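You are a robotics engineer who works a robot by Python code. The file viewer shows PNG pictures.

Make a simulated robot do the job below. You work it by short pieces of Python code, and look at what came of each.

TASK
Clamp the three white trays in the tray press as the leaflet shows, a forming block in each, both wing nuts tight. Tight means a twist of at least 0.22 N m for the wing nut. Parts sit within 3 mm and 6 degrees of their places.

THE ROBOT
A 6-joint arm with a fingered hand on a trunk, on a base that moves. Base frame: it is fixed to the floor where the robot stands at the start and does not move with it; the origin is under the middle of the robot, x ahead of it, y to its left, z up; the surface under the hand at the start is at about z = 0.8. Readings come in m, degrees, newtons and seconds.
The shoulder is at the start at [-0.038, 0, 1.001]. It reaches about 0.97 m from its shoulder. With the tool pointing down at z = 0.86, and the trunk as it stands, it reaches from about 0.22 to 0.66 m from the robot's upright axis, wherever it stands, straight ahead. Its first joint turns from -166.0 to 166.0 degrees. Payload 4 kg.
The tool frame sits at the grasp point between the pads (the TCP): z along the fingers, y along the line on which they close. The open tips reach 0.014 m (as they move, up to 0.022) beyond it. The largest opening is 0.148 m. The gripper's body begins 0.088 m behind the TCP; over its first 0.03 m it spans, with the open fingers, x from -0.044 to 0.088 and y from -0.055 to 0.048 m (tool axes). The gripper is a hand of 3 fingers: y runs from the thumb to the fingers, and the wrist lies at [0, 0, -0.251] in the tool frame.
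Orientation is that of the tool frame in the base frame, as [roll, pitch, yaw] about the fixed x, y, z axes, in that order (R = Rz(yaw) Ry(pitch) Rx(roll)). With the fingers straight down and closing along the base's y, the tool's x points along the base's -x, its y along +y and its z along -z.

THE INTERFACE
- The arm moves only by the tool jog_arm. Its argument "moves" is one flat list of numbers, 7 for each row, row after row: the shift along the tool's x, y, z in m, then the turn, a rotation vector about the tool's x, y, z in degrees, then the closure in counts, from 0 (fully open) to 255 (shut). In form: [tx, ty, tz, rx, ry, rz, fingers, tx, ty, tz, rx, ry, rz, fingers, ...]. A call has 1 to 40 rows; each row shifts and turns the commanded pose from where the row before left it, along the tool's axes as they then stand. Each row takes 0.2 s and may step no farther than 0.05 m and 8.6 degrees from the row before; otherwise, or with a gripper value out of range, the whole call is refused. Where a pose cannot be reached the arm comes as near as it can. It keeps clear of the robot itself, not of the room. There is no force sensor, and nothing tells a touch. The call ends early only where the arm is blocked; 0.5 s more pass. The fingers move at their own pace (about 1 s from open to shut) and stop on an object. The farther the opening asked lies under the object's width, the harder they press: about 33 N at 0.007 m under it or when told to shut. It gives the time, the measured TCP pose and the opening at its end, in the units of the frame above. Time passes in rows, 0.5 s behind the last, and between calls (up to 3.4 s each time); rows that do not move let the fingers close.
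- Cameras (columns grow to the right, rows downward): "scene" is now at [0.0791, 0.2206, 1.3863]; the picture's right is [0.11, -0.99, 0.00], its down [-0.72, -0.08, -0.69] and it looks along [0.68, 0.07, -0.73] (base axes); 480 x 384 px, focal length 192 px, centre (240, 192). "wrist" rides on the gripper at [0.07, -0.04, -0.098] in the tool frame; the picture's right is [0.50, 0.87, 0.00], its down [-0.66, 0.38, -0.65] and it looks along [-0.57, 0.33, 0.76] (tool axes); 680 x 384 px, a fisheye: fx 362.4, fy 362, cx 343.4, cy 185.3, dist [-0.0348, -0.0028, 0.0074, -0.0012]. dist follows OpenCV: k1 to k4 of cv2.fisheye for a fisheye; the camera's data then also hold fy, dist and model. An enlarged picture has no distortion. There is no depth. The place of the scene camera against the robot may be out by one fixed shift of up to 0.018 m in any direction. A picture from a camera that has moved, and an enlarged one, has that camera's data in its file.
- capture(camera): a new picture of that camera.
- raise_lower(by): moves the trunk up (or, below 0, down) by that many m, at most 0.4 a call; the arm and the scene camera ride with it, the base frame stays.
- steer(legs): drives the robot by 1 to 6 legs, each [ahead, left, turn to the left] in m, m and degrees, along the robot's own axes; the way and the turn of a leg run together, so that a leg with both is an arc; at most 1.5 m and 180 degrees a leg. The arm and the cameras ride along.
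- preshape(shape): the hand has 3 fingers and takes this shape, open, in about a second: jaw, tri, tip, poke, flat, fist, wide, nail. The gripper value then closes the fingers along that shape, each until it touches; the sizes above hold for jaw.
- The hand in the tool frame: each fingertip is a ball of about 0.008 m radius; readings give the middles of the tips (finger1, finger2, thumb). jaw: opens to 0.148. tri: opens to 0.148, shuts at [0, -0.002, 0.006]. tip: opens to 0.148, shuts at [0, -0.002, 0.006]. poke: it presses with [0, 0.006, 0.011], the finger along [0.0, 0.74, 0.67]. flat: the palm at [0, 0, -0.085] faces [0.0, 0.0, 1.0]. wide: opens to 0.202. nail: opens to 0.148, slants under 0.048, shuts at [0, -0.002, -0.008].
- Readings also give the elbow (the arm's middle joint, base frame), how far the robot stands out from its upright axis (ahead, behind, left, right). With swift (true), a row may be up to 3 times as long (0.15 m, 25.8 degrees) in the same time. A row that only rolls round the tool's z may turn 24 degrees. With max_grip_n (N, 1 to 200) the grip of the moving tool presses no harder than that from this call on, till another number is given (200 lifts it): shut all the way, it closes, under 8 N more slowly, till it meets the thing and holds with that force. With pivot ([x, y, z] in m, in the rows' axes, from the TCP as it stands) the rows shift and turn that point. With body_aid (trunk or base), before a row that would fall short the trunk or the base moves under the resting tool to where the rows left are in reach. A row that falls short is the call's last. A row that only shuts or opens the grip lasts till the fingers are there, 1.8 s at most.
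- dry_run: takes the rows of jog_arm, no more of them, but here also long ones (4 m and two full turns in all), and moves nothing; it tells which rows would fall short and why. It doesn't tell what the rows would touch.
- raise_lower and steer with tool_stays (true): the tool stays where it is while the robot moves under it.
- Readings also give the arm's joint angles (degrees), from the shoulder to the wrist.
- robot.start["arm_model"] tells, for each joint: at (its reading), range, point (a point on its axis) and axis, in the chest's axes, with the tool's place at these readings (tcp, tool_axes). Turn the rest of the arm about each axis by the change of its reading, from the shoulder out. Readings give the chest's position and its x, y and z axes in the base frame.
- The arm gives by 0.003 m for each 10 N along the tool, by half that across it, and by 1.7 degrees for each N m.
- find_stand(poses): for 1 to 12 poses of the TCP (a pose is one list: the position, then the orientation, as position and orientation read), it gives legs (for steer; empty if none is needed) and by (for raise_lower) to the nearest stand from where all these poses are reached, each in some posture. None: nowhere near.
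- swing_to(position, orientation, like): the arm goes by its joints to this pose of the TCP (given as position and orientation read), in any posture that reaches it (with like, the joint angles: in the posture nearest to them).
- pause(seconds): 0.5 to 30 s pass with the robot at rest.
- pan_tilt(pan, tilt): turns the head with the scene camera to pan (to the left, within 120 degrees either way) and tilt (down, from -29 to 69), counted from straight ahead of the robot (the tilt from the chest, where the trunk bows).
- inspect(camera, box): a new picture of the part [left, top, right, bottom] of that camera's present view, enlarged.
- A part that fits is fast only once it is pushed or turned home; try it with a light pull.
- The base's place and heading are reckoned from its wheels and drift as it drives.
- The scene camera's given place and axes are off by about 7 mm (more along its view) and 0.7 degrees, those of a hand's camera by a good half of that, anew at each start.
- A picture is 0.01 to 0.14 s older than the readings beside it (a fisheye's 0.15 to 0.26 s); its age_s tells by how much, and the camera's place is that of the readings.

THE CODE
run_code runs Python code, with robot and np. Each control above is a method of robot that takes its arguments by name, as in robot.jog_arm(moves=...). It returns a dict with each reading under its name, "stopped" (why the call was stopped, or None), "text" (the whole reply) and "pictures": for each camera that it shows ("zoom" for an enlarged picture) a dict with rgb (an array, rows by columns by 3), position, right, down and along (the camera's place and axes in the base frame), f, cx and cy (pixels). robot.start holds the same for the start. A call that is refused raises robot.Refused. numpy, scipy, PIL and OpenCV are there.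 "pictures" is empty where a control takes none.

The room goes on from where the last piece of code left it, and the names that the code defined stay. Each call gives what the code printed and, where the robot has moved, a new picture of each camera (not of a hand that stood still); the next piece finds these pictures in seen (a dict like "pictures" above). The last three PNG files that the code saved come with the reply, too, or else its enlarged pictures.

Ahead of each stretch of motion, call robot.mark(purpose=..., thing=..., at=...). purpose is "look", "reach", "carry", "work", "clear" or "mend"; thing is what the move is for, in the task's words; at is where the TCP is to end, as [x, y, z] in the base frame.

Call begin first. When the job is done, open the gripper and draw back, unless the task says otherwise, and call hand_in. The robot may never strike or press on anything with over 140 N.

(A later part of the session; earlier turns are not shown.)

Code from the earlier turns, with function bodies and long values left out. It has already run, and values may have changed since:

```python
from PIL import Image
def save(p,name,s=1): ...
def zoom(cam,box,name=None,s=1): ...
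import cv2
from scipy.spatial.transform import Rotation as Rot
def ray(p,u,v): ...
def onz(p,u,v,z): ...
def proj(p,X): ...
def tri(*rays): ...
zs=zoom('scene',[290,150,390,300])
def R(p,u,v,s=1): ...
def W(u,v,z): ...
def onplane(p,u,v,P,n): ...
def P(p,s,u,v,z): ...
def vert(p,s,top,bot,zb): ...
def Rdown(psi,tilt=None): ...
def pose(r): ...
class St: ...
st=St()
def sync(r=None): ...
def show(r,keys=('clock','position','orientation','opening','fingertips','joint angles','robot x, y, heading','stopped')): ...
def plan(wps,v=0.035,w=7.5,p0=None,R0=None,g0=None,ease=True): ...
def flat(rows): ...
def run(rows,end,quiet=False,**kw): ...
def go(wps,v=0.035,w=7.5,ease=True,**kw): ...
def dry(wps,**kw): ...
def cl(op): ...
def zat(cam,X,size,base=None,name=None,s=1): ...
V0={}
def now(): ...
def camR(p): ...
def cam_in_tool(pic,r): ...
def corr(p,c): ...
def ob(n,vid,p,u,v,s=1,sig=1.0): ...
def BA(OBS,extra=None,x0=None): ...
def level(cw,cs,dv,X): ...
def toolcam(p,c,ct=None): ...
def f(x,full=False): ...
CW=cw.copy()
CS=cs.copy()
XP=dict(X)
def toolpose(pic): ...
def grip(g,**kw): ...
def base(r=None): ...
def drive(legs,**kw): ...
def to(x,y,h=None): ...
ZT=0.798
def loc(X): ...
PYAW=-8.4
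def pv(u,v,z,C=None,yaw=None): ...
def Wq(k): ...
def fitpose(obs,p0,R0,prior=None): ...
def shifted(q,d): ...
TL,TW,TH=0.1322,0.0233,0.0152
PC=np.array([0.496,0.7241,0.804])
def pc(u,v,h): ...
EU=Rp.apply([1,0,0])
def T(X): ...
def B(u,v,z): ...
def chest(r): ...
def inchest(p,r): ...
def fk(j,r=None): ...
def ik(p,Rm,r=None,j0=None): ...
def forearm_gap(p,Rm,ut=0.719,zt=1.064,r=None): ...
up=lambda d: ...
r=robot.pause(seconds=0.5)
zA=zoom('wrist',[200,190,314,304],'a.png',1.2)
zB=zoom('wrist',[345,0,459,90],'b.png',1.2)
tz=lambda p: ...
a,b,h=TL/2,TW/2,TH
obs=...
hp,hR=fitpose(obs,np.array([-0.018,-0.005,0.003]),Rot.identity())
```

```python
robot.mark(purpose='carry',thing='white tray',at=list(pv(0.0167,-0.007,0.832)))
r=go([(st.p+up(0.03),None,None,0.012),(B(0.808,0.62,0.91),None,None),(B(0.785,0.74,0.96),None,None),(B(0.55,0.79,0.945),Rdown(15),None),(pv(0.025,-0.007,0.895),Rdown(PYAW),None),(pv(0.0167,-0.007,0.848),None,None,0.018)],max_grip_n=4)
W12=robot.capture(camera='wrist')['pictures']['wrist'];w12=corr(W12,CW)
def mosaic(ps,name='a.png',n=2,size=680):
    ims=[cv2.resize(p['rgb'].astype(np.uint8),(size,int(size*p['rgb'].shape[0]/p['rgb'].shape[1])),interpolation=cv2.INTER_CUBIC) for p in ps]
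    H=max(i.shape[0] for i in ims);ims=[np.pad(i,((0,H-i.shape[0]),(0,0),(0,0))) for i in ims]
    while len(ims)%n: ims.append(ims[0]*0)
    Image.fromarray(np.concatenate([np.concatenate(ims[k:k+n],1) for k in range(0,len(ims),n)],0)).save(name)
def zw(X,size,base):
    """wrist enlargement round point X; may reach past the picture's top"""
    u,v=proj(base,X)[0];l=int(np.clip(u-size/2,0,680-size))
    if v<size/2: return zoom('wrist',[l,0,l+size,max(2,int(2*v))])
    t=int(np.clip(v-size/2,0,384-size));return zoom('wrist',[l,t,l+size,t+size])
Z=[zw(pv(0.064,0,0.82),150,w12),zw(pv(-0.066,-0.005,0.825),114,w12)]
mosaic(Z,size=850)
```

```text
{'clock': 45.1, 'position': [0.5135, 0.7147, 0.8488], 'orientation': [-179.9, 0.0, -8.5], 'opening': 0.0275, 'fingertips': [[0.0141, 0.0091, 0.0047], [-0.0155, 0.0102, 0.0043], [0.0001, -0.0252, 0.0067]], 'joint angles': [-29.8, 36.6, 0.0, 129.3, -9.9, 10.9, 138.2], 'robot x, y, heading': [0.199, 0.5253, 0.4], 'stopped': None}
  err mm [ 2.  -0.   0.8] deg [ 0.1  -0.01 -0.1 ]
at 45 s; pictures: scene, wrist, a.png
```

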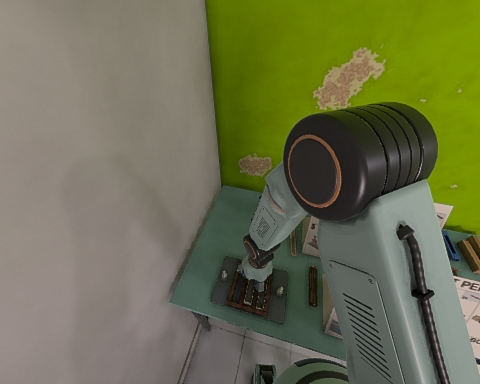

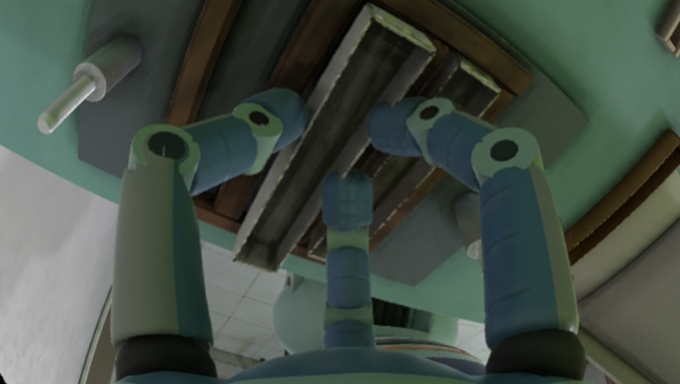

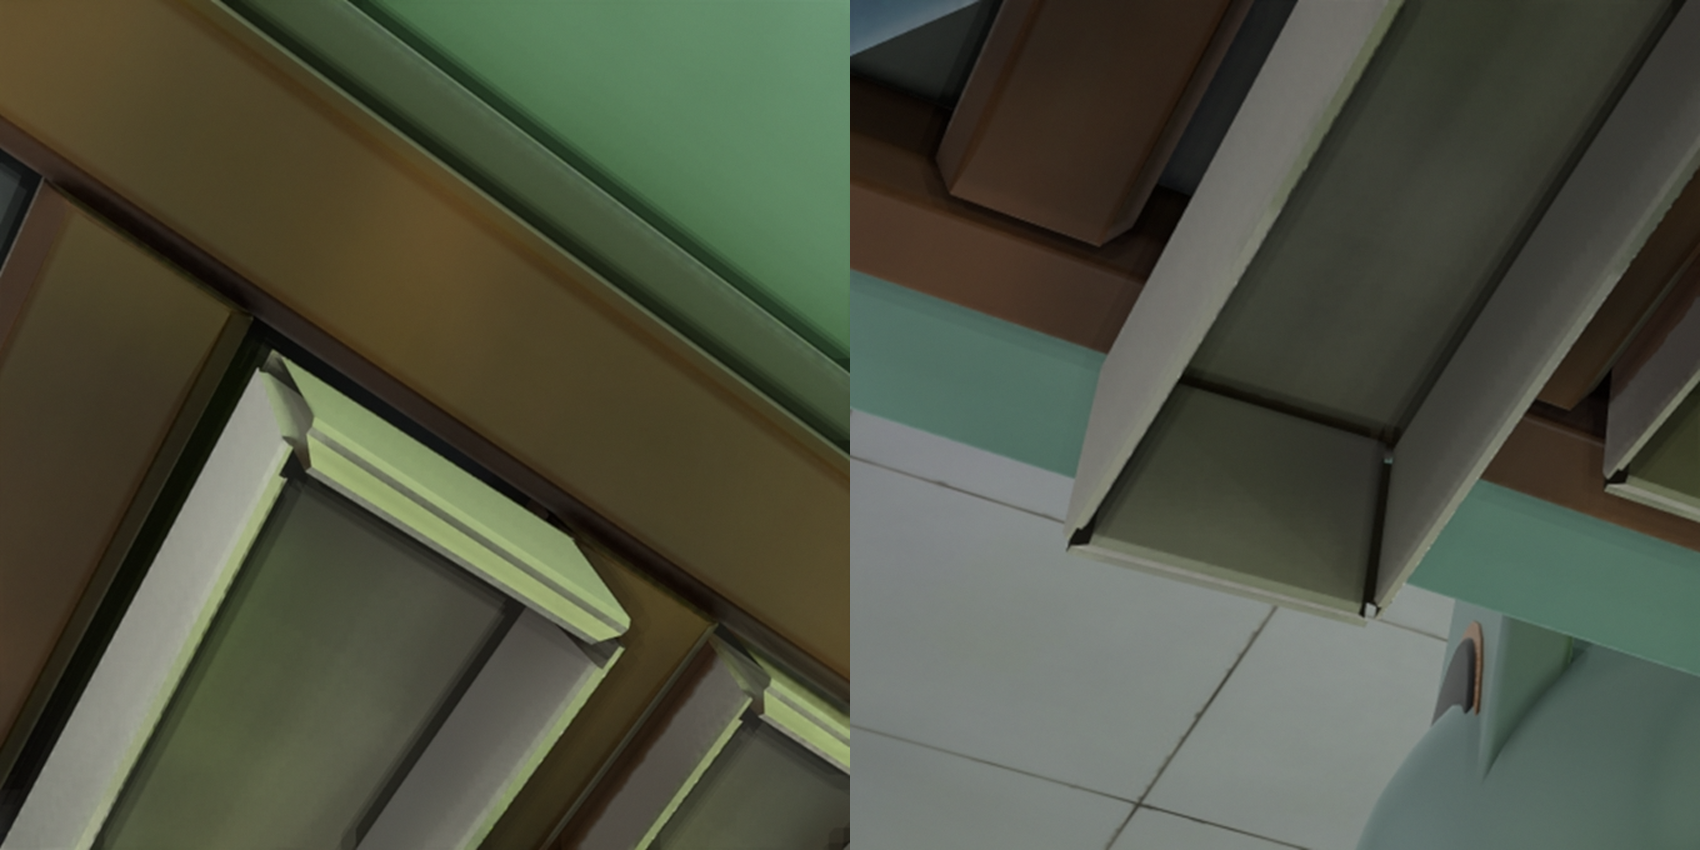

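```python
def fitpress(obs,C0=None,free_tilt=False):
    p,Rr=fitpose([(q,s,u,v,np.array(m)*1e-3,sg) for q,s,u,v,m,sg in obs],PC if C0 is None else C0,Rot.from_euler('z',PYAW,degrees=True),prior=[0.02,0.02,0.003,0.002,0.002,0.05])
    print('press',p,Rr.as_euler('xyz',degrees=True));return p,Rr
q0,q1=corr(Z[0],CW),corr(Z[1],CW);s_=1.25
obs=[(q0,s_,45,179,[66.7,29.3,5],3),(q0,s_,252,318,[66.7,12.55,5],3),(q0,s_,719,625,[66.7,-29.3,5],3),
(q1,s_,100,193,[-66.7,26.8,9],3),(q1,s_,250,246,[-66.7,15,9],3),(q1,s_,284,227,[-66.7,12.55,5],3),(q1,s_,85,160,[-66.7,29.3,5],3),(q1,s_,718,410,[-66.7,-26.8,9],3),
(w12,1,588,121,[84,-123.8,0],1),(w12,1,77,158,[-84,123.8,0],1)]
pP,pR=fitpress(obs)
obs=[(tz(Z[1]),s_,213,541,[-a,-b,0],3),(tz(Z[1]),s_,523,623,[-a,b,0],3),(tz(Z[0]),s_,297,428,[a,-b,0],6),(tz(Z[0]),s_,634,634,[a,b,0],6),(tz(Z[0]),s_,268,352,[a-.0005,-b+.0005,h],6),(tz(Z[0]),s_,574,538,[a-.0005,b-.0005,h],6)]
hp,hR=fitpose(obs,hp,hR);print(hp*1e3,hR.as_euler('xyz',degrees=True))
tp_,tR_=toolpose(W12)
def inpress(X): return pR.inv().apply(X-pP)*1e3
for m in [[a,0,h],[-a,0,h],[0,b,h],[0,-b,h]]: print(m,inpress(tp_+tR_.apply(hp+hR.apply(m))))
print('TCP',inpress(tp_))
print('tray1 rim',inpress(P(q1,s_,1603-850,484,pP[2]+TH)),inpress(P(q0,s_,757,682,pP[2]+TH)))
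```

```text
res [-1.3 -0.1  0.9  0.7 -0.4  0.1  0.3  0.9 -0.9  0.3  0.8 -1.4 -0.3 -2.8  0.2  0.7  2.2  1.2  0.5  1.6 -0.1 -0.1  0.4  1.   1.   0. ]
press [0.4933 0.7231 0.8052] [ 0.0981  0.1256 -8.2618]
res [-0.2  0.2  0.2 -0.4 -0.7 -0.6  0.7 -0.1  0.4  0.6 -0.4  0.4]
[-16.7642  -7.4677   3.6188] [ 2.5153  1.533  -1.2478]
[0.0661, 0, 0.0152] [69.2546  2.935  26.597 ]
[-0.0661, 0, 0.0152] [-62.8747   0.584   22.9687]
[0, 0.01165, 0.0152] [ 3.4111 -9.8771 24.2699]
[0, -0.01165, 0.0152] [ 2.9688 13.3961 25.2958]
TCP [19.517  -6.4523 43.5914]
tray1 rim [-66.8308 -30.6077  15.1059] [ 66.4473 -29.8449  15.3969]
at 45 s; pictures: none, as the robot has not moved
```

```python
def place_cmd(tp_,tR_,hp,hR,ref,target,level=False,sign=1):
    """commanded pose that puts the held part's point ref (part axes) at target (press mm), its x along the press's u"""
    Rpart=tR_*hR
    if level:
        x=sign*pR.apply([1,0,0]);z=-pR.apply([0,0,1]);D=Rot.from_matrix(np.stack([x,np.cross(z,x),z],1))*Rpart.inv()
    else:
        x=pR.inv().apply(Rpart.apply([sign,0,0]));D=Rot.from_euler('z',-np.arctan2(x[1],x[0]))
    Rn=D*tR_;pn=pP+pR.apply(np.array(target)*1e-3)-Rn.apply(hp+hR.apply(ref))
    print('shift mm',np.round(pR.inv().apply(pn-tp_)*1e3,1),'turn',np.round(np.degrees(D.as_rotvec()),2))
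    return st.p+(pn-tp_),D*st.R
pn,Rn=place_cmd(tp_,tR_,hp,hR,[0,0,h],[0,0,9.8])
r=go([(pn+up(0.007),Rn,None,0.008),(pn,None,None,0.005)])
W13=robot.capture(camera='wrist')['pictures']['wrist'];w13=corr(W13,CW);print('TCP',inpress(toolpose(W13)[0]))
PC=pP.copy();PYAW=pR.as_euler('xyz',degrees=True)[2]
Z=[zw(pv(0.064,0,0.815),150,w13),zw(pv(-0.066,-0.0,0.82),114,w13)]
mosaic(Z,size=850)
```

```text
shift mm [ -3.3  -2.  -15. ] turn [ 0.    0.   -1.02]
{'clock': 46.1, 'position': [0.5082, 0.7128, 0.8347], 'orientation': [-179.9, 0.1, -9.2], 'opening': 0.0275, 'fingertips': [[0.0141, 0.0091, 0.0047], [-0.0155, 0.0102, 0.0043], [0.0001, -0.0252, 0.0067]], 'joint angles': [-30.0, 38.7, 0.0, 129.6, -12.5, 8.5, 141.8], 'robot x, y, heading': [0.199, 0.5253, 0.4], 'stopped': None}
  err mm [ 0.3 -0.4  1.7] deg [0.11 0.08 0.22] 
TCP [14.8806 -7.1399 28.7204]
at 46 s; pictures: scene, wrist, a.png
```

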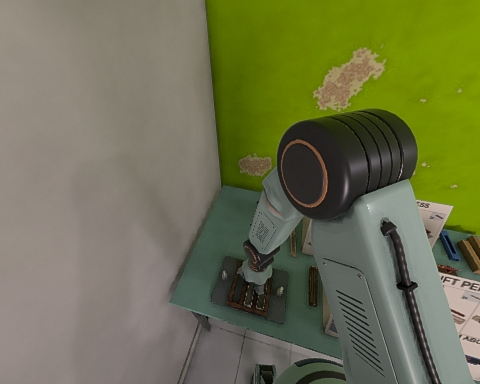

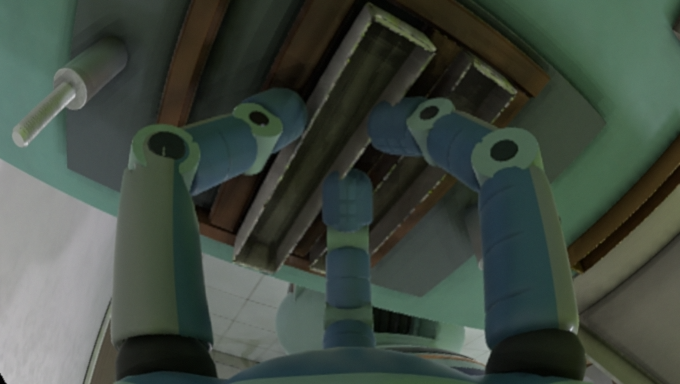

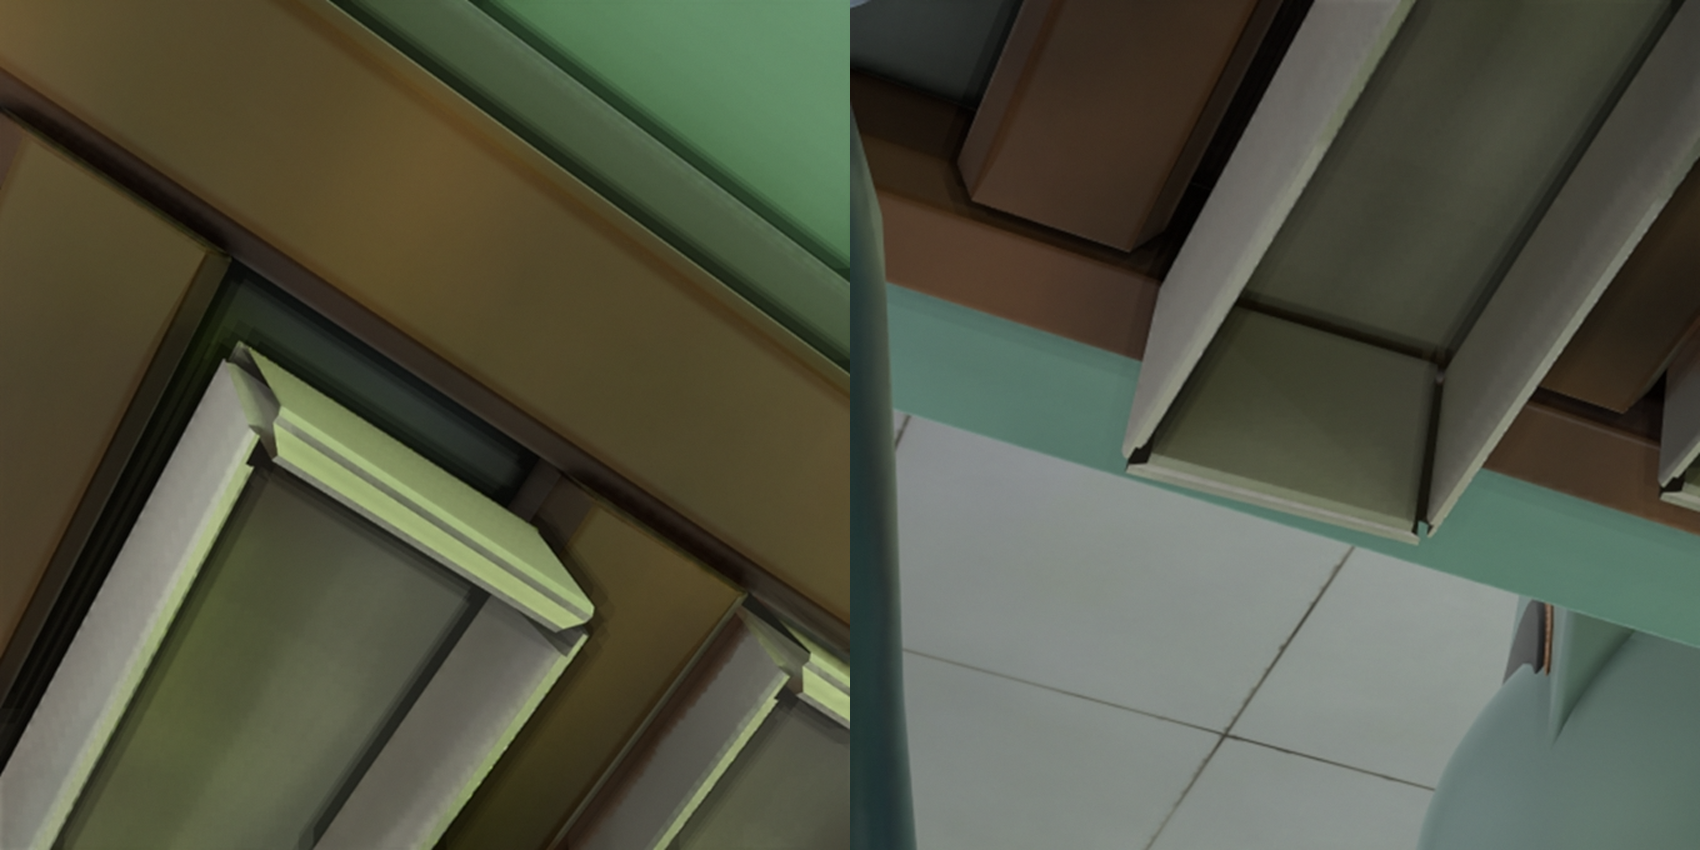

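```python
q0,q1=corr(Z[0],CW),corr(Z[1],CW)
obs=[(q0,s_,232,260,[66.7,12.55,5],3),(q0,s_,748,597,[66.7,-29.3,5],3),
(q1,s_,122,204,[-66.7,26.8,9],3),(q1,s_,279,251,[-66.7,15,9],3),(q1,s_,107,166,[-66.7,29.3,5],3),(q1,s_,774,413,[-66.7,-26.8,9],3),
(w13,1,604,124,[84,-123.8,0],1),(w13,1,66,169,[-84,123.8,0],1)]
pP,pR=fitpress(obs)
obs=[(tz(Z[1]),s_,272,461,[-a,-b,0],3),(tz(Z[1]),s_,575,543,[-a,b,0],3),(tz(Z[0]),s_,262,413,[a,-b,0],6),(tz(Z[0]),s_,598,620,[a,b,0],6),(tz(Z[0]),s_,237,343,[a-.0005,-b+.0005,h],6),(tz(Z[0]),s_,538,527,[a-.0005,b-.0005,h],6)]
hp,hR=fitpose(obs,hp,hR);print(hp*1e3,hR.as_euler('xyz',degrees=True))
tp_,tR_=toolpose(W13)
for m in [[a,0,h],[-a,0,h]]: print(m,inpress(tp_+tR_.apply(hp+hR.apply(m))))
```

```text
res [ 0.1  0.9 -0.7 -0.4  0.4  0.1 -0.5  0.9 -0.3 -2.9 -0.2  0.9  2.8  0.1  0.7  0.6  0.   0.1 -0.7  1.2  0.6  0. ]
press [0.4935 0.7243 0.8031] [ 0.1248  0.0849 -8.2088]
res [-0.3  0.2  0.3 -0.3 -0.5 -0.5  0.7 -0.2  0.1  0.5 -0.3  0.5]
[-16.6654  -7.4904   3.565 ] [ 2.0164  1.0701 -1.2243]
[0.0661, 0, 0.0152] [64.7366  0.1091 13.3498]
[-0.0661, 0, 0.0152] [-67.435  -0.187  10.624]
at 46 s; pictures: none, as the robot has not moved
```

```python
robot.mark(purpose='clear',thing='white tray',at=list(st.p+up(0.05)))
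r=go([(st.p+0.001*EU-up(0.0005),None,None)],quiet=True)
r=grip(cl(0.041))
r=go([(st.p+up(0.012),None,None,0.008),(st.p+up(0.06),None,None,0.025)])
W14=robot.capture(camera='wrist')['pictures']['wrist'];w14=corr(W14,CW)
Z=[zw(pv(0.064,-0.02,0.815),150,w14),zw(pv(-0.066,-0.02,0.82),130,w14)]
mosaic(Z,size=800)
```

```text
err mm [-0.5 -0.5  2. ] deg [ 0.38 -0.16  0.22] 
{'clock': 47.8, 'position': [0.5103, 0.7136, 0.8333], 'orientation': [-179.7, -0.1, -9.2], 'opening': 0.042, 'fingertips': [[0.0233, 0.0126, 0.005], [-0.0206, 0.0114, 0.0045], [0.0005, -0.0289, 0.0049]], 'joint angles': [-29.8, 38.9, 0.0, 129.4, -12.4, 8.4, 141.5], 'robot x, y, heading': [0.199, 0.5253, 0.4], 'stopped': None}
  err mm [1.4 0.5 0.8] deg [ 0.28 -0.15  0.22] 
{'clock': 49.1, 'position': [0.5088, 0.7123, 0.893], 'orientation': [-179.9, 0.0, -9.2], 'opening': 0.0404, 'fingertips': [[0.0247, 0.0139, 0.0056], [-0.0247, 0.014, 0.0058], [-0.0003, -0.0287, 0.006]], 'joint angles': [-30.1, 29.2, 0.0, 131.1, -6.6, 16.4, 136.0], 'robot x, y, heading': [0.199, 0.5253, 0.4], 'stopped': None}
  err mm [-0.1 -0.8  0.5] deg [ 0.1  -0.02  0.22]
at 49 s; pictures: scene, wrist, a.png
```

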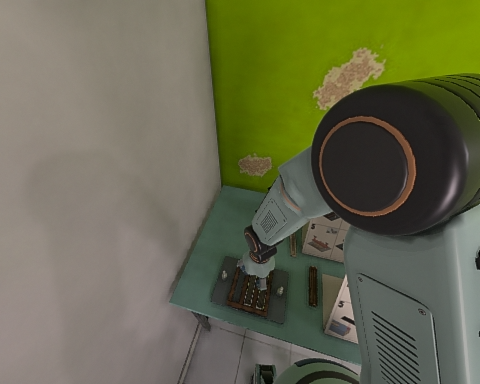

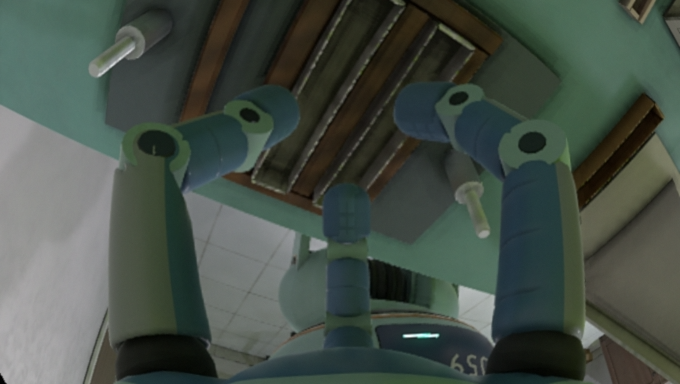

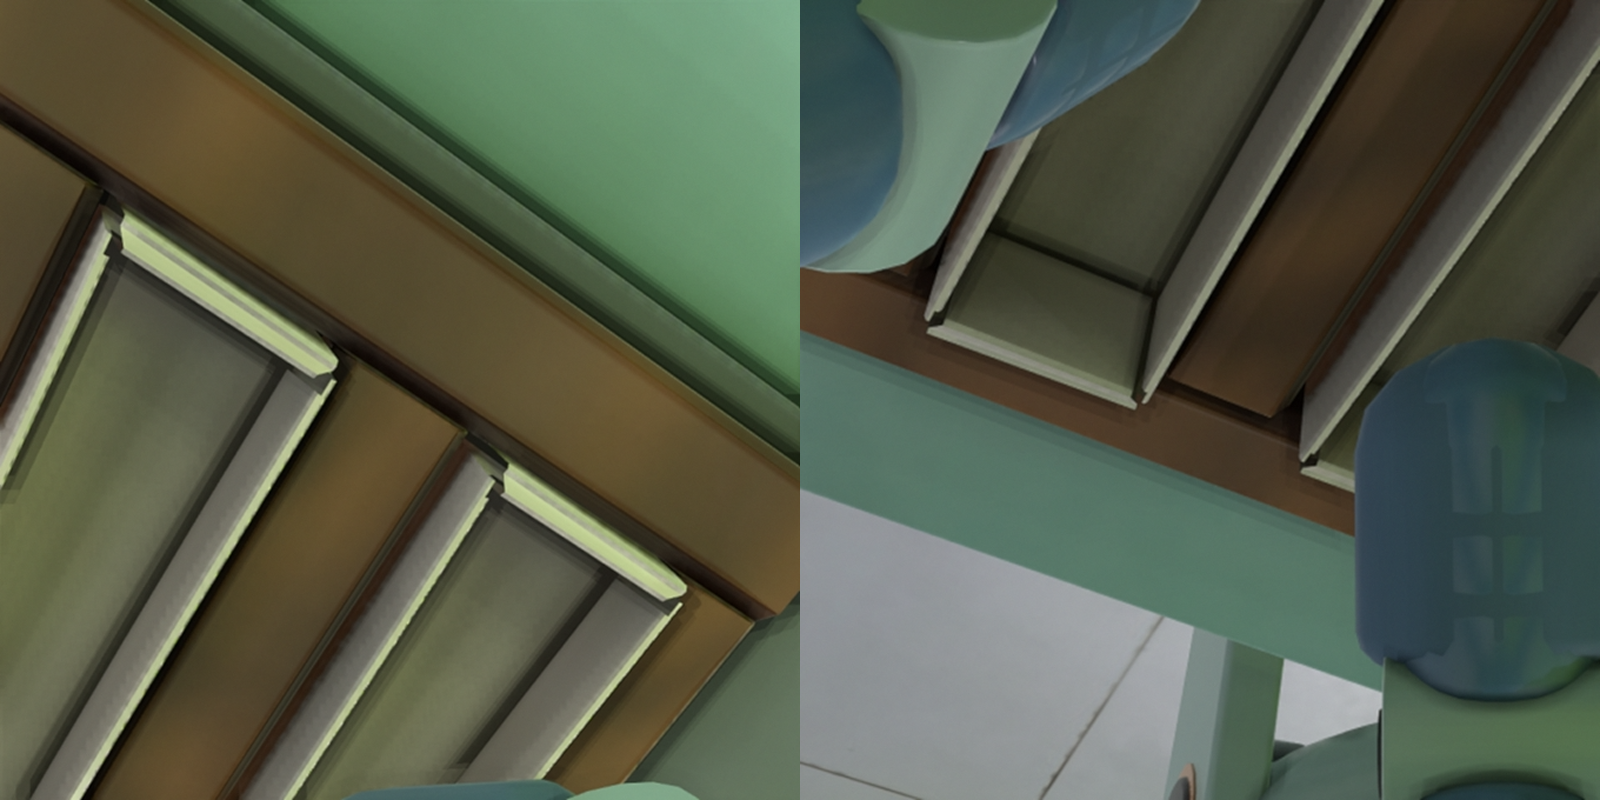

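```python
mosaic([V0['w_tray2'],V0['w_blocks']],size=816)
def test(vb,u,v,z,psi,ub=None):
    tb=T(base()[0]);X_=B(u+(0 if ub is None else tb[0]-ub),v+tb[1]-vb,z)
    rows=[]
    hi=X_.copy();hi[2]=max(z,1.0);mid=Rdown((psi+st.R.as_euler('xyz',degrees=True)[2])/2)
    pp,RR=st.p,st.R
    for pn,Rn in [(st.p+up(0.1),st.R),((st.p+hi)/2+up(0.05),mid),(hi,Rdown(psi)),(X_,Rdown(psi))]:
        rows.append([*RR.inv().apply(pn-pp),*np.degrees((RR.inv()*Rn).as_rotvec()),st.g]);pp,RR=pn,Rn
    t=robot.dry_run(moves=flat(rows))['text'];print((vb,u,v,z,psi),ik(X_,Rdown(psi),j0=[0,50,0,60,0,50,0])[0].round(0),t.split('fingertips')[0][:330].replace('\n',' '))
for vb in(0.33,0.21):
    test(vb,0.385,0.835,0.833,171.6);test(vb,0.385,0.835,0.95,171.6);test(vb,0.385,0.79,0.845,171.6);test(vb,0.3,0.65,1.11,171.6)
```

```text
(0.33, 0.385, 0.835, 0.833, 171.6) [-53.  55.   0.  86.  -5.  37. -24.] every row is in reach 
(0.33, 0.385, 0.835, 0.95, 171.6) [-53.  43.   0.  87.  -4.  48. -25.] every row is in reach 
(0.33, 0.385, 0.79, 0.845, 171.6) [-51.  50.   0.  96.  -6.  32. -26.] every row is in reach 
(0.33, 0.3, 0.65, 1.11, 171.6) [-53.   3.   0. 122.  -4.  53. -26.] every row is in reach 
(0.21, 0.385, 0.835, 0.833, 171.6) [-58.  71.   0.  49.  -4.  57. -22.] every row is in reach 
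(0.21, 0.385, 0.835, 0.95, 171.6) [-58.  61.   0.  51.  -4.  66. -22.] every row is in reach 
(0.21, 0.385, 0.79, 0.845, 171.6) [-56.  63.   0.  66.  -4.  49. -23.] every row is in reach 
(0.21, 0.3, 0.65, 1.11, 171.6) [-60.  18.   0. 102.  -4.  59. -19.] every row is in reach
at 49 s; pictures: scene, wrist, a.png
```

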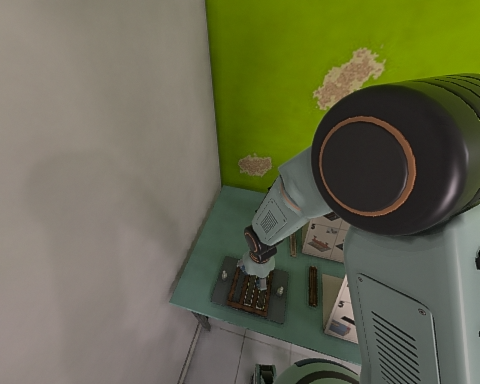

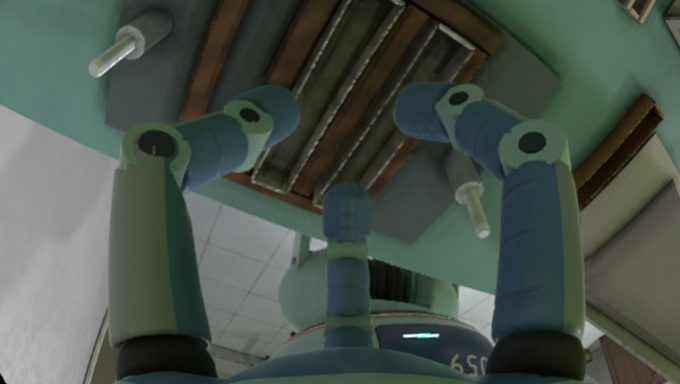

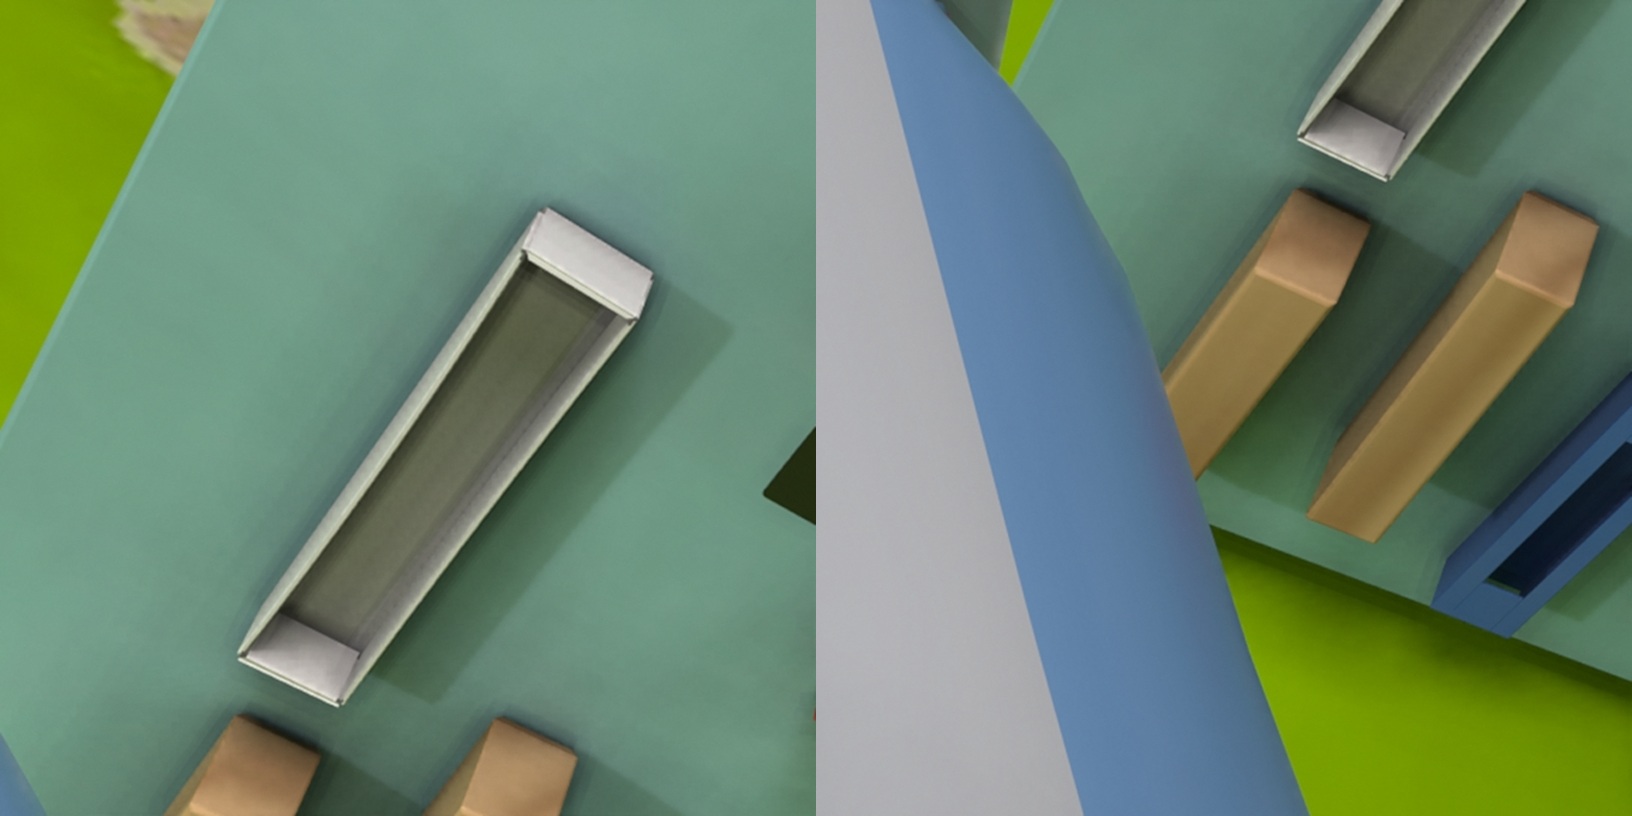

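```python
q=corr(V0['w_tray2'],CW)
c=np.array([P(q,1.2,u,v,ZT+TH) for u,v in[(521,251),(639,318),(341,708),(236,657)]]);print(T(c),np.linalg.norm(c-np.roll(c,1,0),axis=1))
T2=c.mean(0);d=c[0]+c[1]-c[2]-c[3];T2yaw=np.degrees(np.arctan2(d[1],d[0]))%360;print('tray2',T(T2),T2yaw)
q=corr(V0['w_blocks'],CW)
BH=0.030
c=np.array([P(q,1.2,u-816,v,ZT+BH) for u,v in[(1495,272),(1575,305),(1375,542),(1308,517)]]);print(T(c),np.linalg.norm(c-np.roll(c,1,0),axis=1))
B1=c.mean(0);d=c[0]+c[1]-c[2]-c[3];B1yaw=np.degrees(np.arctan2(d[1],d[0]))%360;print('block1',T(B1),B1yaw)
c=np.array([P(q,1.2,u-816,v,ZT+BH) for u,v in[(1254,269),(1338,302),(1198,480),(1166,393)]]);print(T(c))
d=c[1]-c[2];B2yaw=np.degrees(np.arctan2(d[1],d[0]))%360;B2=(c[0]+c[1])/2-d/np.linalg.norm(d)*0.0645;print('block2',T(B2),B2yaw)
qs_=corr(zs,CS);qw_=corr(V0['w_barF'],CW)
for a_,b_ in [((527,35),(253,184)),((333,181),(257,163)),((436,237),(245,163))]: X_,e_=tri(R(qw_,*a_,1.5),R(qs_,*b_));print('tab',T(X_),e_)
for k in ['barhN','barhF','barc','barr','barf1','barf2','nut','pen','sl1','sl2','sl3']: print(k,T(XP[k]))
```

```text
[[ 0.5269 -0.0876  0.8132]
 [ 0.5267 -0.0634  0.8132]
 [ 0.6591 -0.0668  0.8132]
 [ 0.6585 -0.0908  0.8132]] [0.1317 0.0242 0.1325 0.024 ]
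tray2 [ 0.5928 -0.0771  0.8132] 170.1579123953885
[[ 0.6559 -0.0358  0.828 ]
 [ 0.6547 -0.0147  0.828 ]
 [ 0.7814 -0.0148  0.828 ]
 [ 0.7817 -0.0344  0.828 ]] [0.1258 0.0211 0.1267 0.0196]
block1 [ 0.7184 -0.0249  0.828 ] 171.8941096418938
[[ 0.6917 -0.0833  0.828 ]
 [ 0.6905 -0.0623  0.828 ]
 [ 0.784  -0.0648  0.828 ]
 [ 0.7524 -0.0844  0.828 ]]
block2 [ 0.7555 -0.0745  0.828 ] 170.06681091519638
tab [ 0.4916 -0.0236  0.8423] [5.25913181888876e-05, 5.259131818877609e-05]
tab [ 0.526  -0.0313  0.8444] [0.0008066988732405266, 0.0008066988732403861]
tab [ 0.5245 -0.0163  0.8436] [0.000722202753351413, 0.0007222027533512893]
barhN [0.3848 0.062  0.8132]
barhF [0.5809 0.0371 0.8133]
barc [0.3673 0.0814 0.8133]
barr [0.3632 0.047  0.8133]
barf1 [0.5978 0.0174 0.8133]
barf2 [0.6023 0.0522 0.8133]
nut [ 0.4109 -0.0428  0.8091]
pen [0.6393 0.0391 0.8144]
sl1 [0.6897 0.0207 0.7979]
sl2 [0.6905 0.0466 0.8152]
sl3 [0.8202 0.0424 0.8171]
at 49 s; pictures: none, as the robot has not moved
```

```python
Rg=Rdown(T2yaw);G2=T2+Rg.apply([0,0.006,0]);G2[2]=0.8172
robot.mark(purpose='reach',thing='white tray',at=list(G2))
st.g=cl(0.054);dv_=0.215
r=go([(B(0.41,0.76,1.03),Rdown(20),None),(B(0.46,0.66,1.12),Rdown(55),None),(B(0.55,0.42,1.135),Rdown(115),None),(B(0.575,-0.055+dv_,1.125),Rg,None)],v=0.042,w=8)
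g=B(0.127,0.549-dv_-0.004,0);r=drive([to(g[0],g[1])]);sync();print('base',T(base()[0]))
r=go([(G2+up(0.14),Rg,None),(G2+up(0.045),None,None,0.025)])
W15=robot.capture(camera='wrist')['pictures']['wrist'];w15=corr(W15,CW)
Z=[zw(T2+Rg.apply([0.066,0,0]),114,w15),zw(T2+Rg.apply([-0.066,0,0]),114,w15)];mosaic(Z,size=680)
```

```text
{'clock': 54.3, 'position': [0.5918, 0.0741, 1.1245], 'orientation': [179.8, -0.1, 170.0], 'opening': 0.0536, 'fingertips': [[0.0312, 0.0179, 0.0055], [-0.0302, 0.0178, 0.0059], [0.0001, -0.0343, 0.0062]], 'joint angles': [49.9, 35.8, 0.0, 68.6, 3.0, 73.4, -130.5], 'robot x, y, heading': [0.199, 0.5253, 0.4], 'stopped': None}
  err mm [-0.4 -0.2 -0.5] deg [ 0.21  0.06 -0.16] 
{'clock': 57.1, 'position': [0.5668, -0.1399, 1.1247], 'orientation': [179.9, -0.1, 170.1], 'opening': 0.0536, 'fingertips': [[0.0312, 0.0179, 0.0055], [-0.0302, 0.0178, 0.0059], [0.0001, -0.0343, 0.0062]], 'joint angles': [49.8, 35.6, 0.0, 69.0, 2.9, 73.0, -130.3], 'robot x, y, heading': [0.1738, 0.3078, 0.5], 'stopped': None}
  err mm [-1.   2.6 -0.3] deg [ 0.12  0.08 -0.16]
base [0.127  0.3299 0.    ]
{'clock': 59.5, 'position': [0.5786, -0.1584, 0.8611], 'orientation': [179.9, -0.1, 170.1], 'opening': 0.0536, 'fingertips': [[0.0312, 0.0179, 0.0055], [-0.0302, 0.0178, 0.0059], [0.0001, -0.0343, 0.0062]], 'joint angles': [48.9, 58.0, 0.0, 72.6, 3.8, 47.0, -131.1], 'robot x, y, heading': [0.1738, 0.3076, 0.5], 'stopped': None}
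  err mm [ 2.4 -1.4 -1.1] deg [ 0.12  0.08 -0.06]
at 60 s; pictures: scene, wrist, a.png
```

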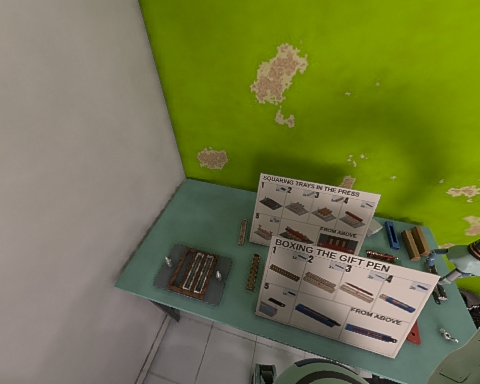

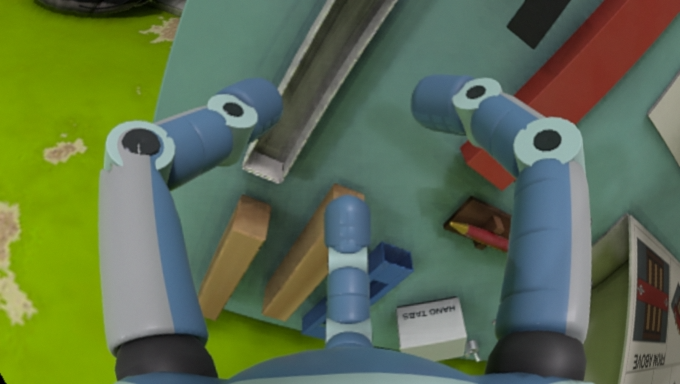

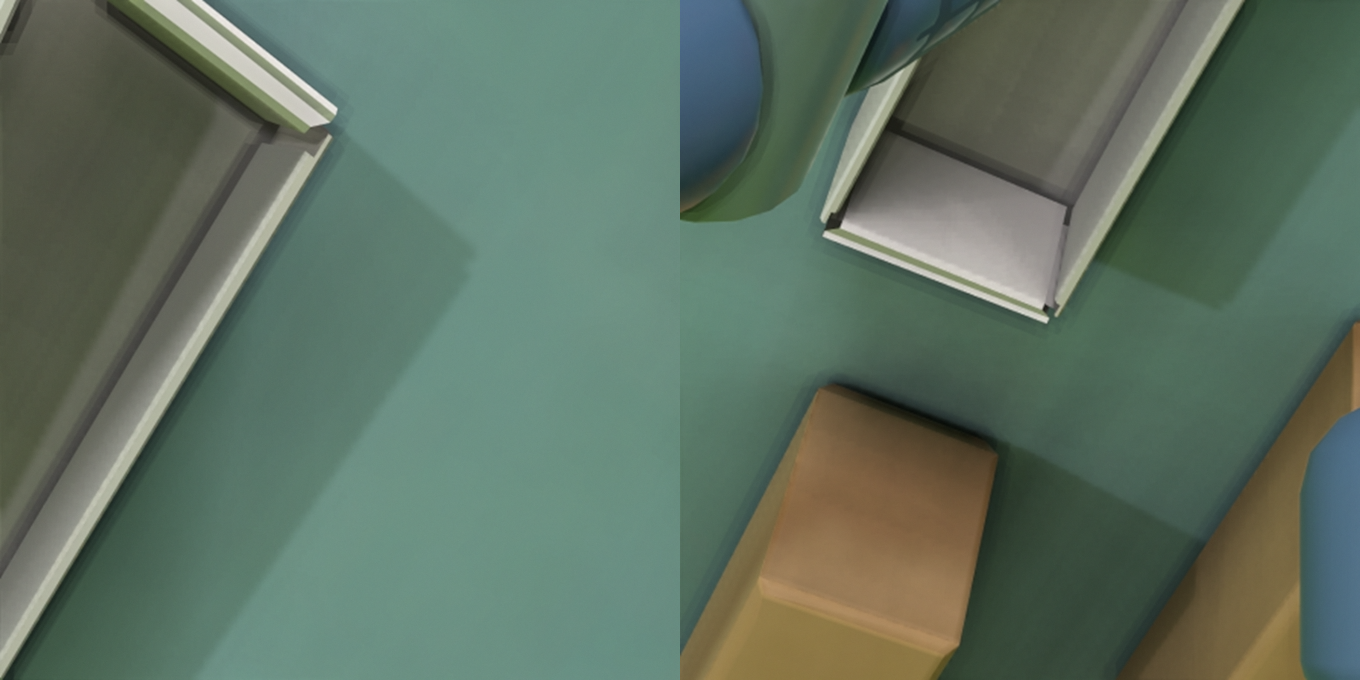

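```python
q0,q1=corr(Z[0],CW),corr(Z[1],CW)
c=np.array([P(q0,1,341,120,ZT+TH),P(q1,1,373,323,ZT+TH),P(q1,1,139,228,ZT+TH)]);print(T(c),np.linalg.norm(c[0]-c[1]),np.linalg.norm(c[1]-c[2]))
T2n=(c[0]+c[2])/2;d=c[0]-c[1];T2yawn=np.degrees(np.arctan2(d[1],d[0]))%360;print(T(T2n),T2yawn,'drift',T(T2n)-T(T2))
print('block2 near top',T(P(q1,1,757-680,588,ZT+BH)),T(P(q1,1,960-680,648,ZT+BH)),vert(q1,1,(280,648),(318,458),ZT+0.001))
print('TCP',T(toolpose(W15)[0]),T(pose(st.last)[0]),T(st.p))
zz=corr(zoom('scene',[250,330,400,384],'a.png',1.6),CS)
```

```text
[[ 0.5279 -0.0753  0.8132]
 [ 0.6561 -0.0783  0.8132]
 [ 0.6555 -0.1014  0.8132]] 0.128252068116964 0.023062348776293373
[ 0.5917 -0.0884  0.8132] 170.25969235421132 drift [-0.0011 -0.0112 -0.    ]
block2 near top [ 0.688  -0.0938  0.828 ] [ 0.6871 -0.0736  0.828 ] (np.float64(0.027128701603349126), np.float64(0.00022054878653738477))
TCP [ 0.5963 -0.0709  0.8602] [ 0.5955 -0.0722  0.8611] [ 0.593  -0.0711  0.8622]
at 60 s; pictures: a.png
```

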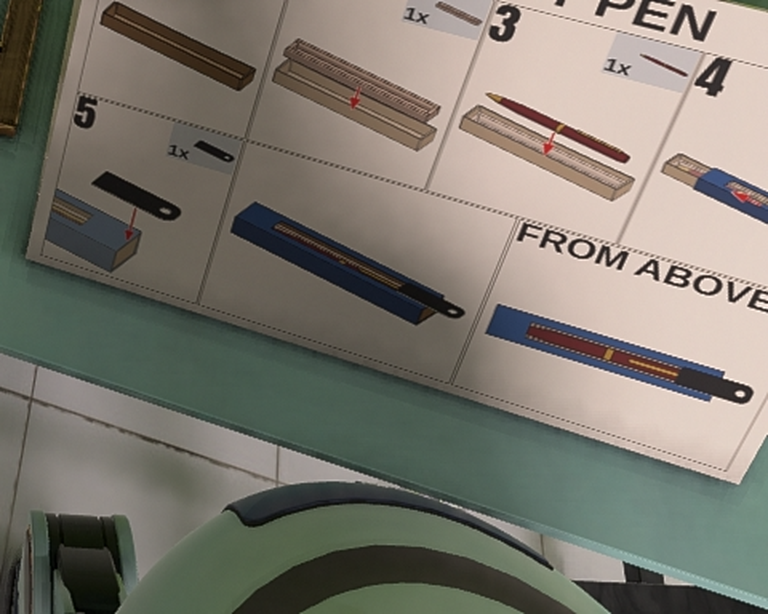

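```python
z4=zw(T2n+Rg.apply([0.066,0,0]),114,w15);save(z4,'a.png')
def fitflat(obs,p0,yaw0):
    """upright part, model axes x along, y, z down; tilt held small"""
    p,Rr=fitpose(obs,p0,Rdown(yaw0),prior=[0.03,0.03,0.01,0.002,0.002,0.2]);x=Rr.apply([1,0,0]);return p,np.degrees(np.arctan2(x[1],x[0]))%360
p_,y_=fitflat([(q0,1,341,120,[a,b,0],4),(q1,1,373,323,[-a,b,0],2),(q1,1,139,228,[-a,-b,0],2)],T2n,T2yawn);print(T(p_),y_)
```

```text
res [ 0.2 -0.2 -1.2 -0.3  1.1  0.5  0.1  0.  -0.4  0.  -0.  -0. ]
[ 0.5935 -0.0876  0.8088] 170.15240733449085
at 60 s; pictures: a.png
```

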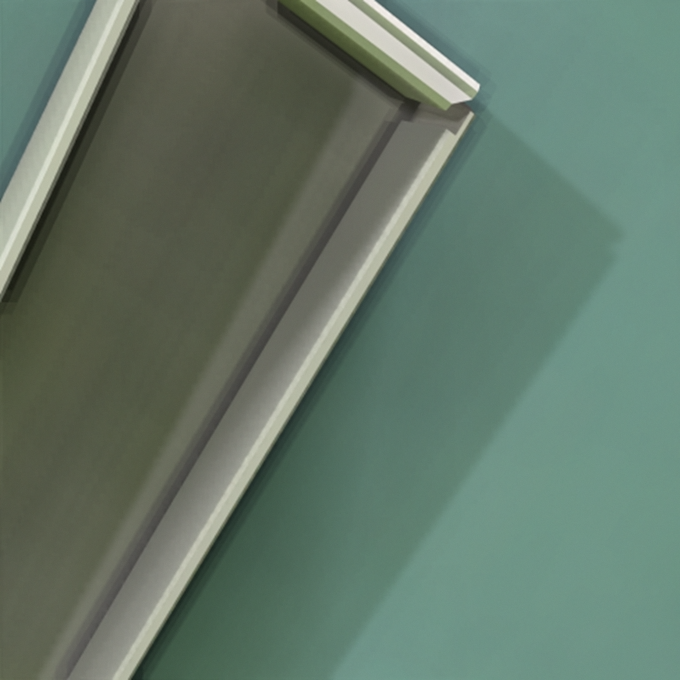

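```python
tp_,tR_=toolpose(W15);Rg=Rdown(y_);G2=p_+Rg.apply([0,0.0062,0])+up(0.0045)
dp=G2-tp_;print(dp)
r=go([(st.p+dp+up(0.022),Rg*tR_.inv()*st.R,None,0.016),(st.p+dp,None,None,0.01)])
def tray_in_tool(x0=0.0,size=120):
    Wn=robot.capture(camera='wrist')['pictures']['wrist'];wt=toolcam(Wn,CW)
    Zs=[zw([x0+0.066,-0.006,0.004],170,wt),zw([x0-0.066,-0.006,0.004],size,wt)];mosaic(Zs,size=680);return Wn,Zs
W16,Z=tray_in_tool()
```

```text
[-0.0042 -0.01   -0.0469]
{'clock': 60.9, 'position': [0.5729, -0.1673, 0.8156], 'orientation': [179.9, 0.0, 170.1], 'opening': 0.0537, 'fingertips': [[0.0312, 0.0179, 0.0055], [-0.0293, 0.0164, 0.0064], [0.0001, -0.0343, 0.0062]], 'joint angles': [49.7, 63.5, 0.0, 69.6, 4.1, 44.5, -132.2], 'robot x, y, heading': [0.1738, 0.3076, 0.5], 'stopped': None}
  err mm [ 0.9 -0.3  0.3] deg [ 0.04  0.1  -0.03]
at 61 s; pictures: scene, wrist, a.png
```

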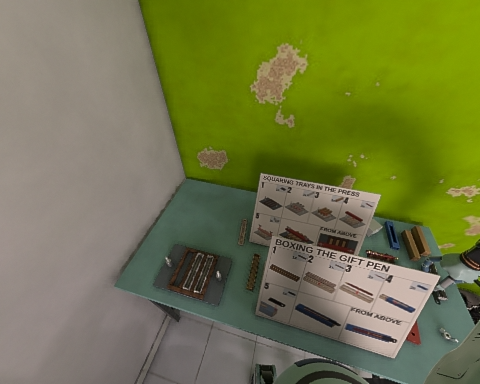

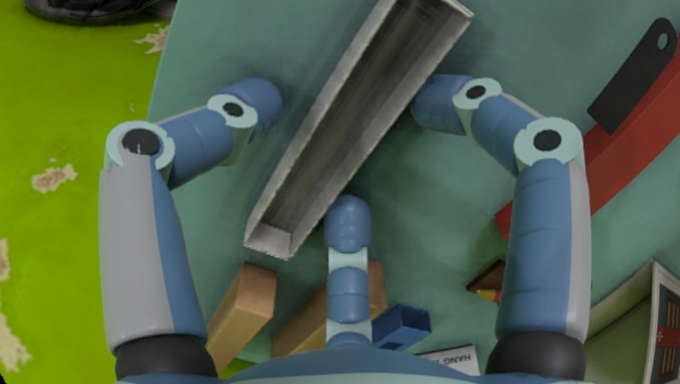

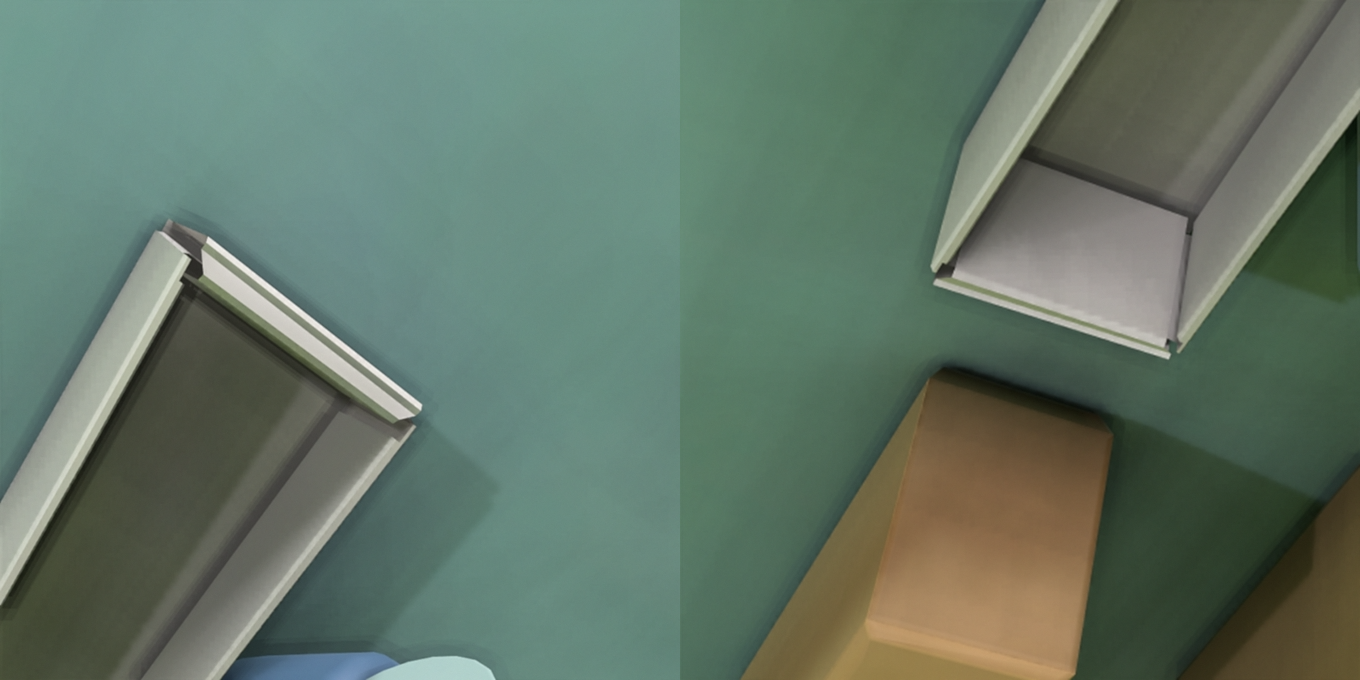

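```python
hp,hR=fitpose([(tz(Z[0]),1,203,234,[a,-b,0],4),(tz(Z[0]),1,424,414,[a,b,0],4),(tz(Z[1]),1,247,279,[-a,-b,0],2),(tz(Z[1]),1,494,360,[-a,b,0],2)],np.array([0,-0.006,0.004]),Rot.identity(),prior=[.02,.02,.02,.003,.003,.1]);print(hp*1e3,hR.as_euler('xyz',degrees=True))
assert 0.001<hp[2]<0.0055
r=grip(255,max_grip_n=4);r=robot.pause(seconds=0.5);show(r);st.last=r
zoom('wrist',[230,20,470,260],'a.png',1.0)
# press from the head camera, now that it is in plain view
S16=robot.capture(camera='scene')['pictures']['scene']
zp16=zoom('scene',[150,238,236,307],'b.png',2)
```

```text
res [-0.4  1.1  0.8 -1.4  1.2  0.3 -1.4 -0.2 -0.   0.   0.  -0.  -0.  -0. ]
[-0.3253 -5.454   4.0063] [-0.0048 -0.     -0.0505]
{'clock': 62.2, 'position': [0.573, -0.1671, 0.8158], 'orientation': [179.9, 0.0, 170.1], 'opening': 0.0321, 'fingertips': [[0.0205, 0.0131, 0.0059], [-0.0182, 0.0113, 0.0055], [-0.0006, -0.0274, 0.006]], 'joint angles': [49.7, 63.5, 0.0, 69.7, 4.1, 44.5, -132.2], 'robot x, y, heading': [0.1738, 0.3076, 0.5], 'stopped': None}
  err mm [ 1.  -0.1  0.5] deg [ 0.04  0.1  -0.03] 
{'clock': 62.7, 'position': [0.5728, -0.1672, 0.8152], 'orientation': [-179.8, -0.1, 170.2], 'opening': 0.0294, 'fingertips': [[0.0183, 0.0116, 0.005], [-0.0158, 0.0104, 0.0057], [-0.0003, -0.0239, 0.0062]], 'joint angles': [49.7, 63.5, 0.0, 69.6, 4.0, 44.5, -132.2], 'robot x, y, heading': [0.1738, 0.3076, 0.5], 'stopped': None}
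at 63 s; pictures: scene, wrist, a.png, b.png
```

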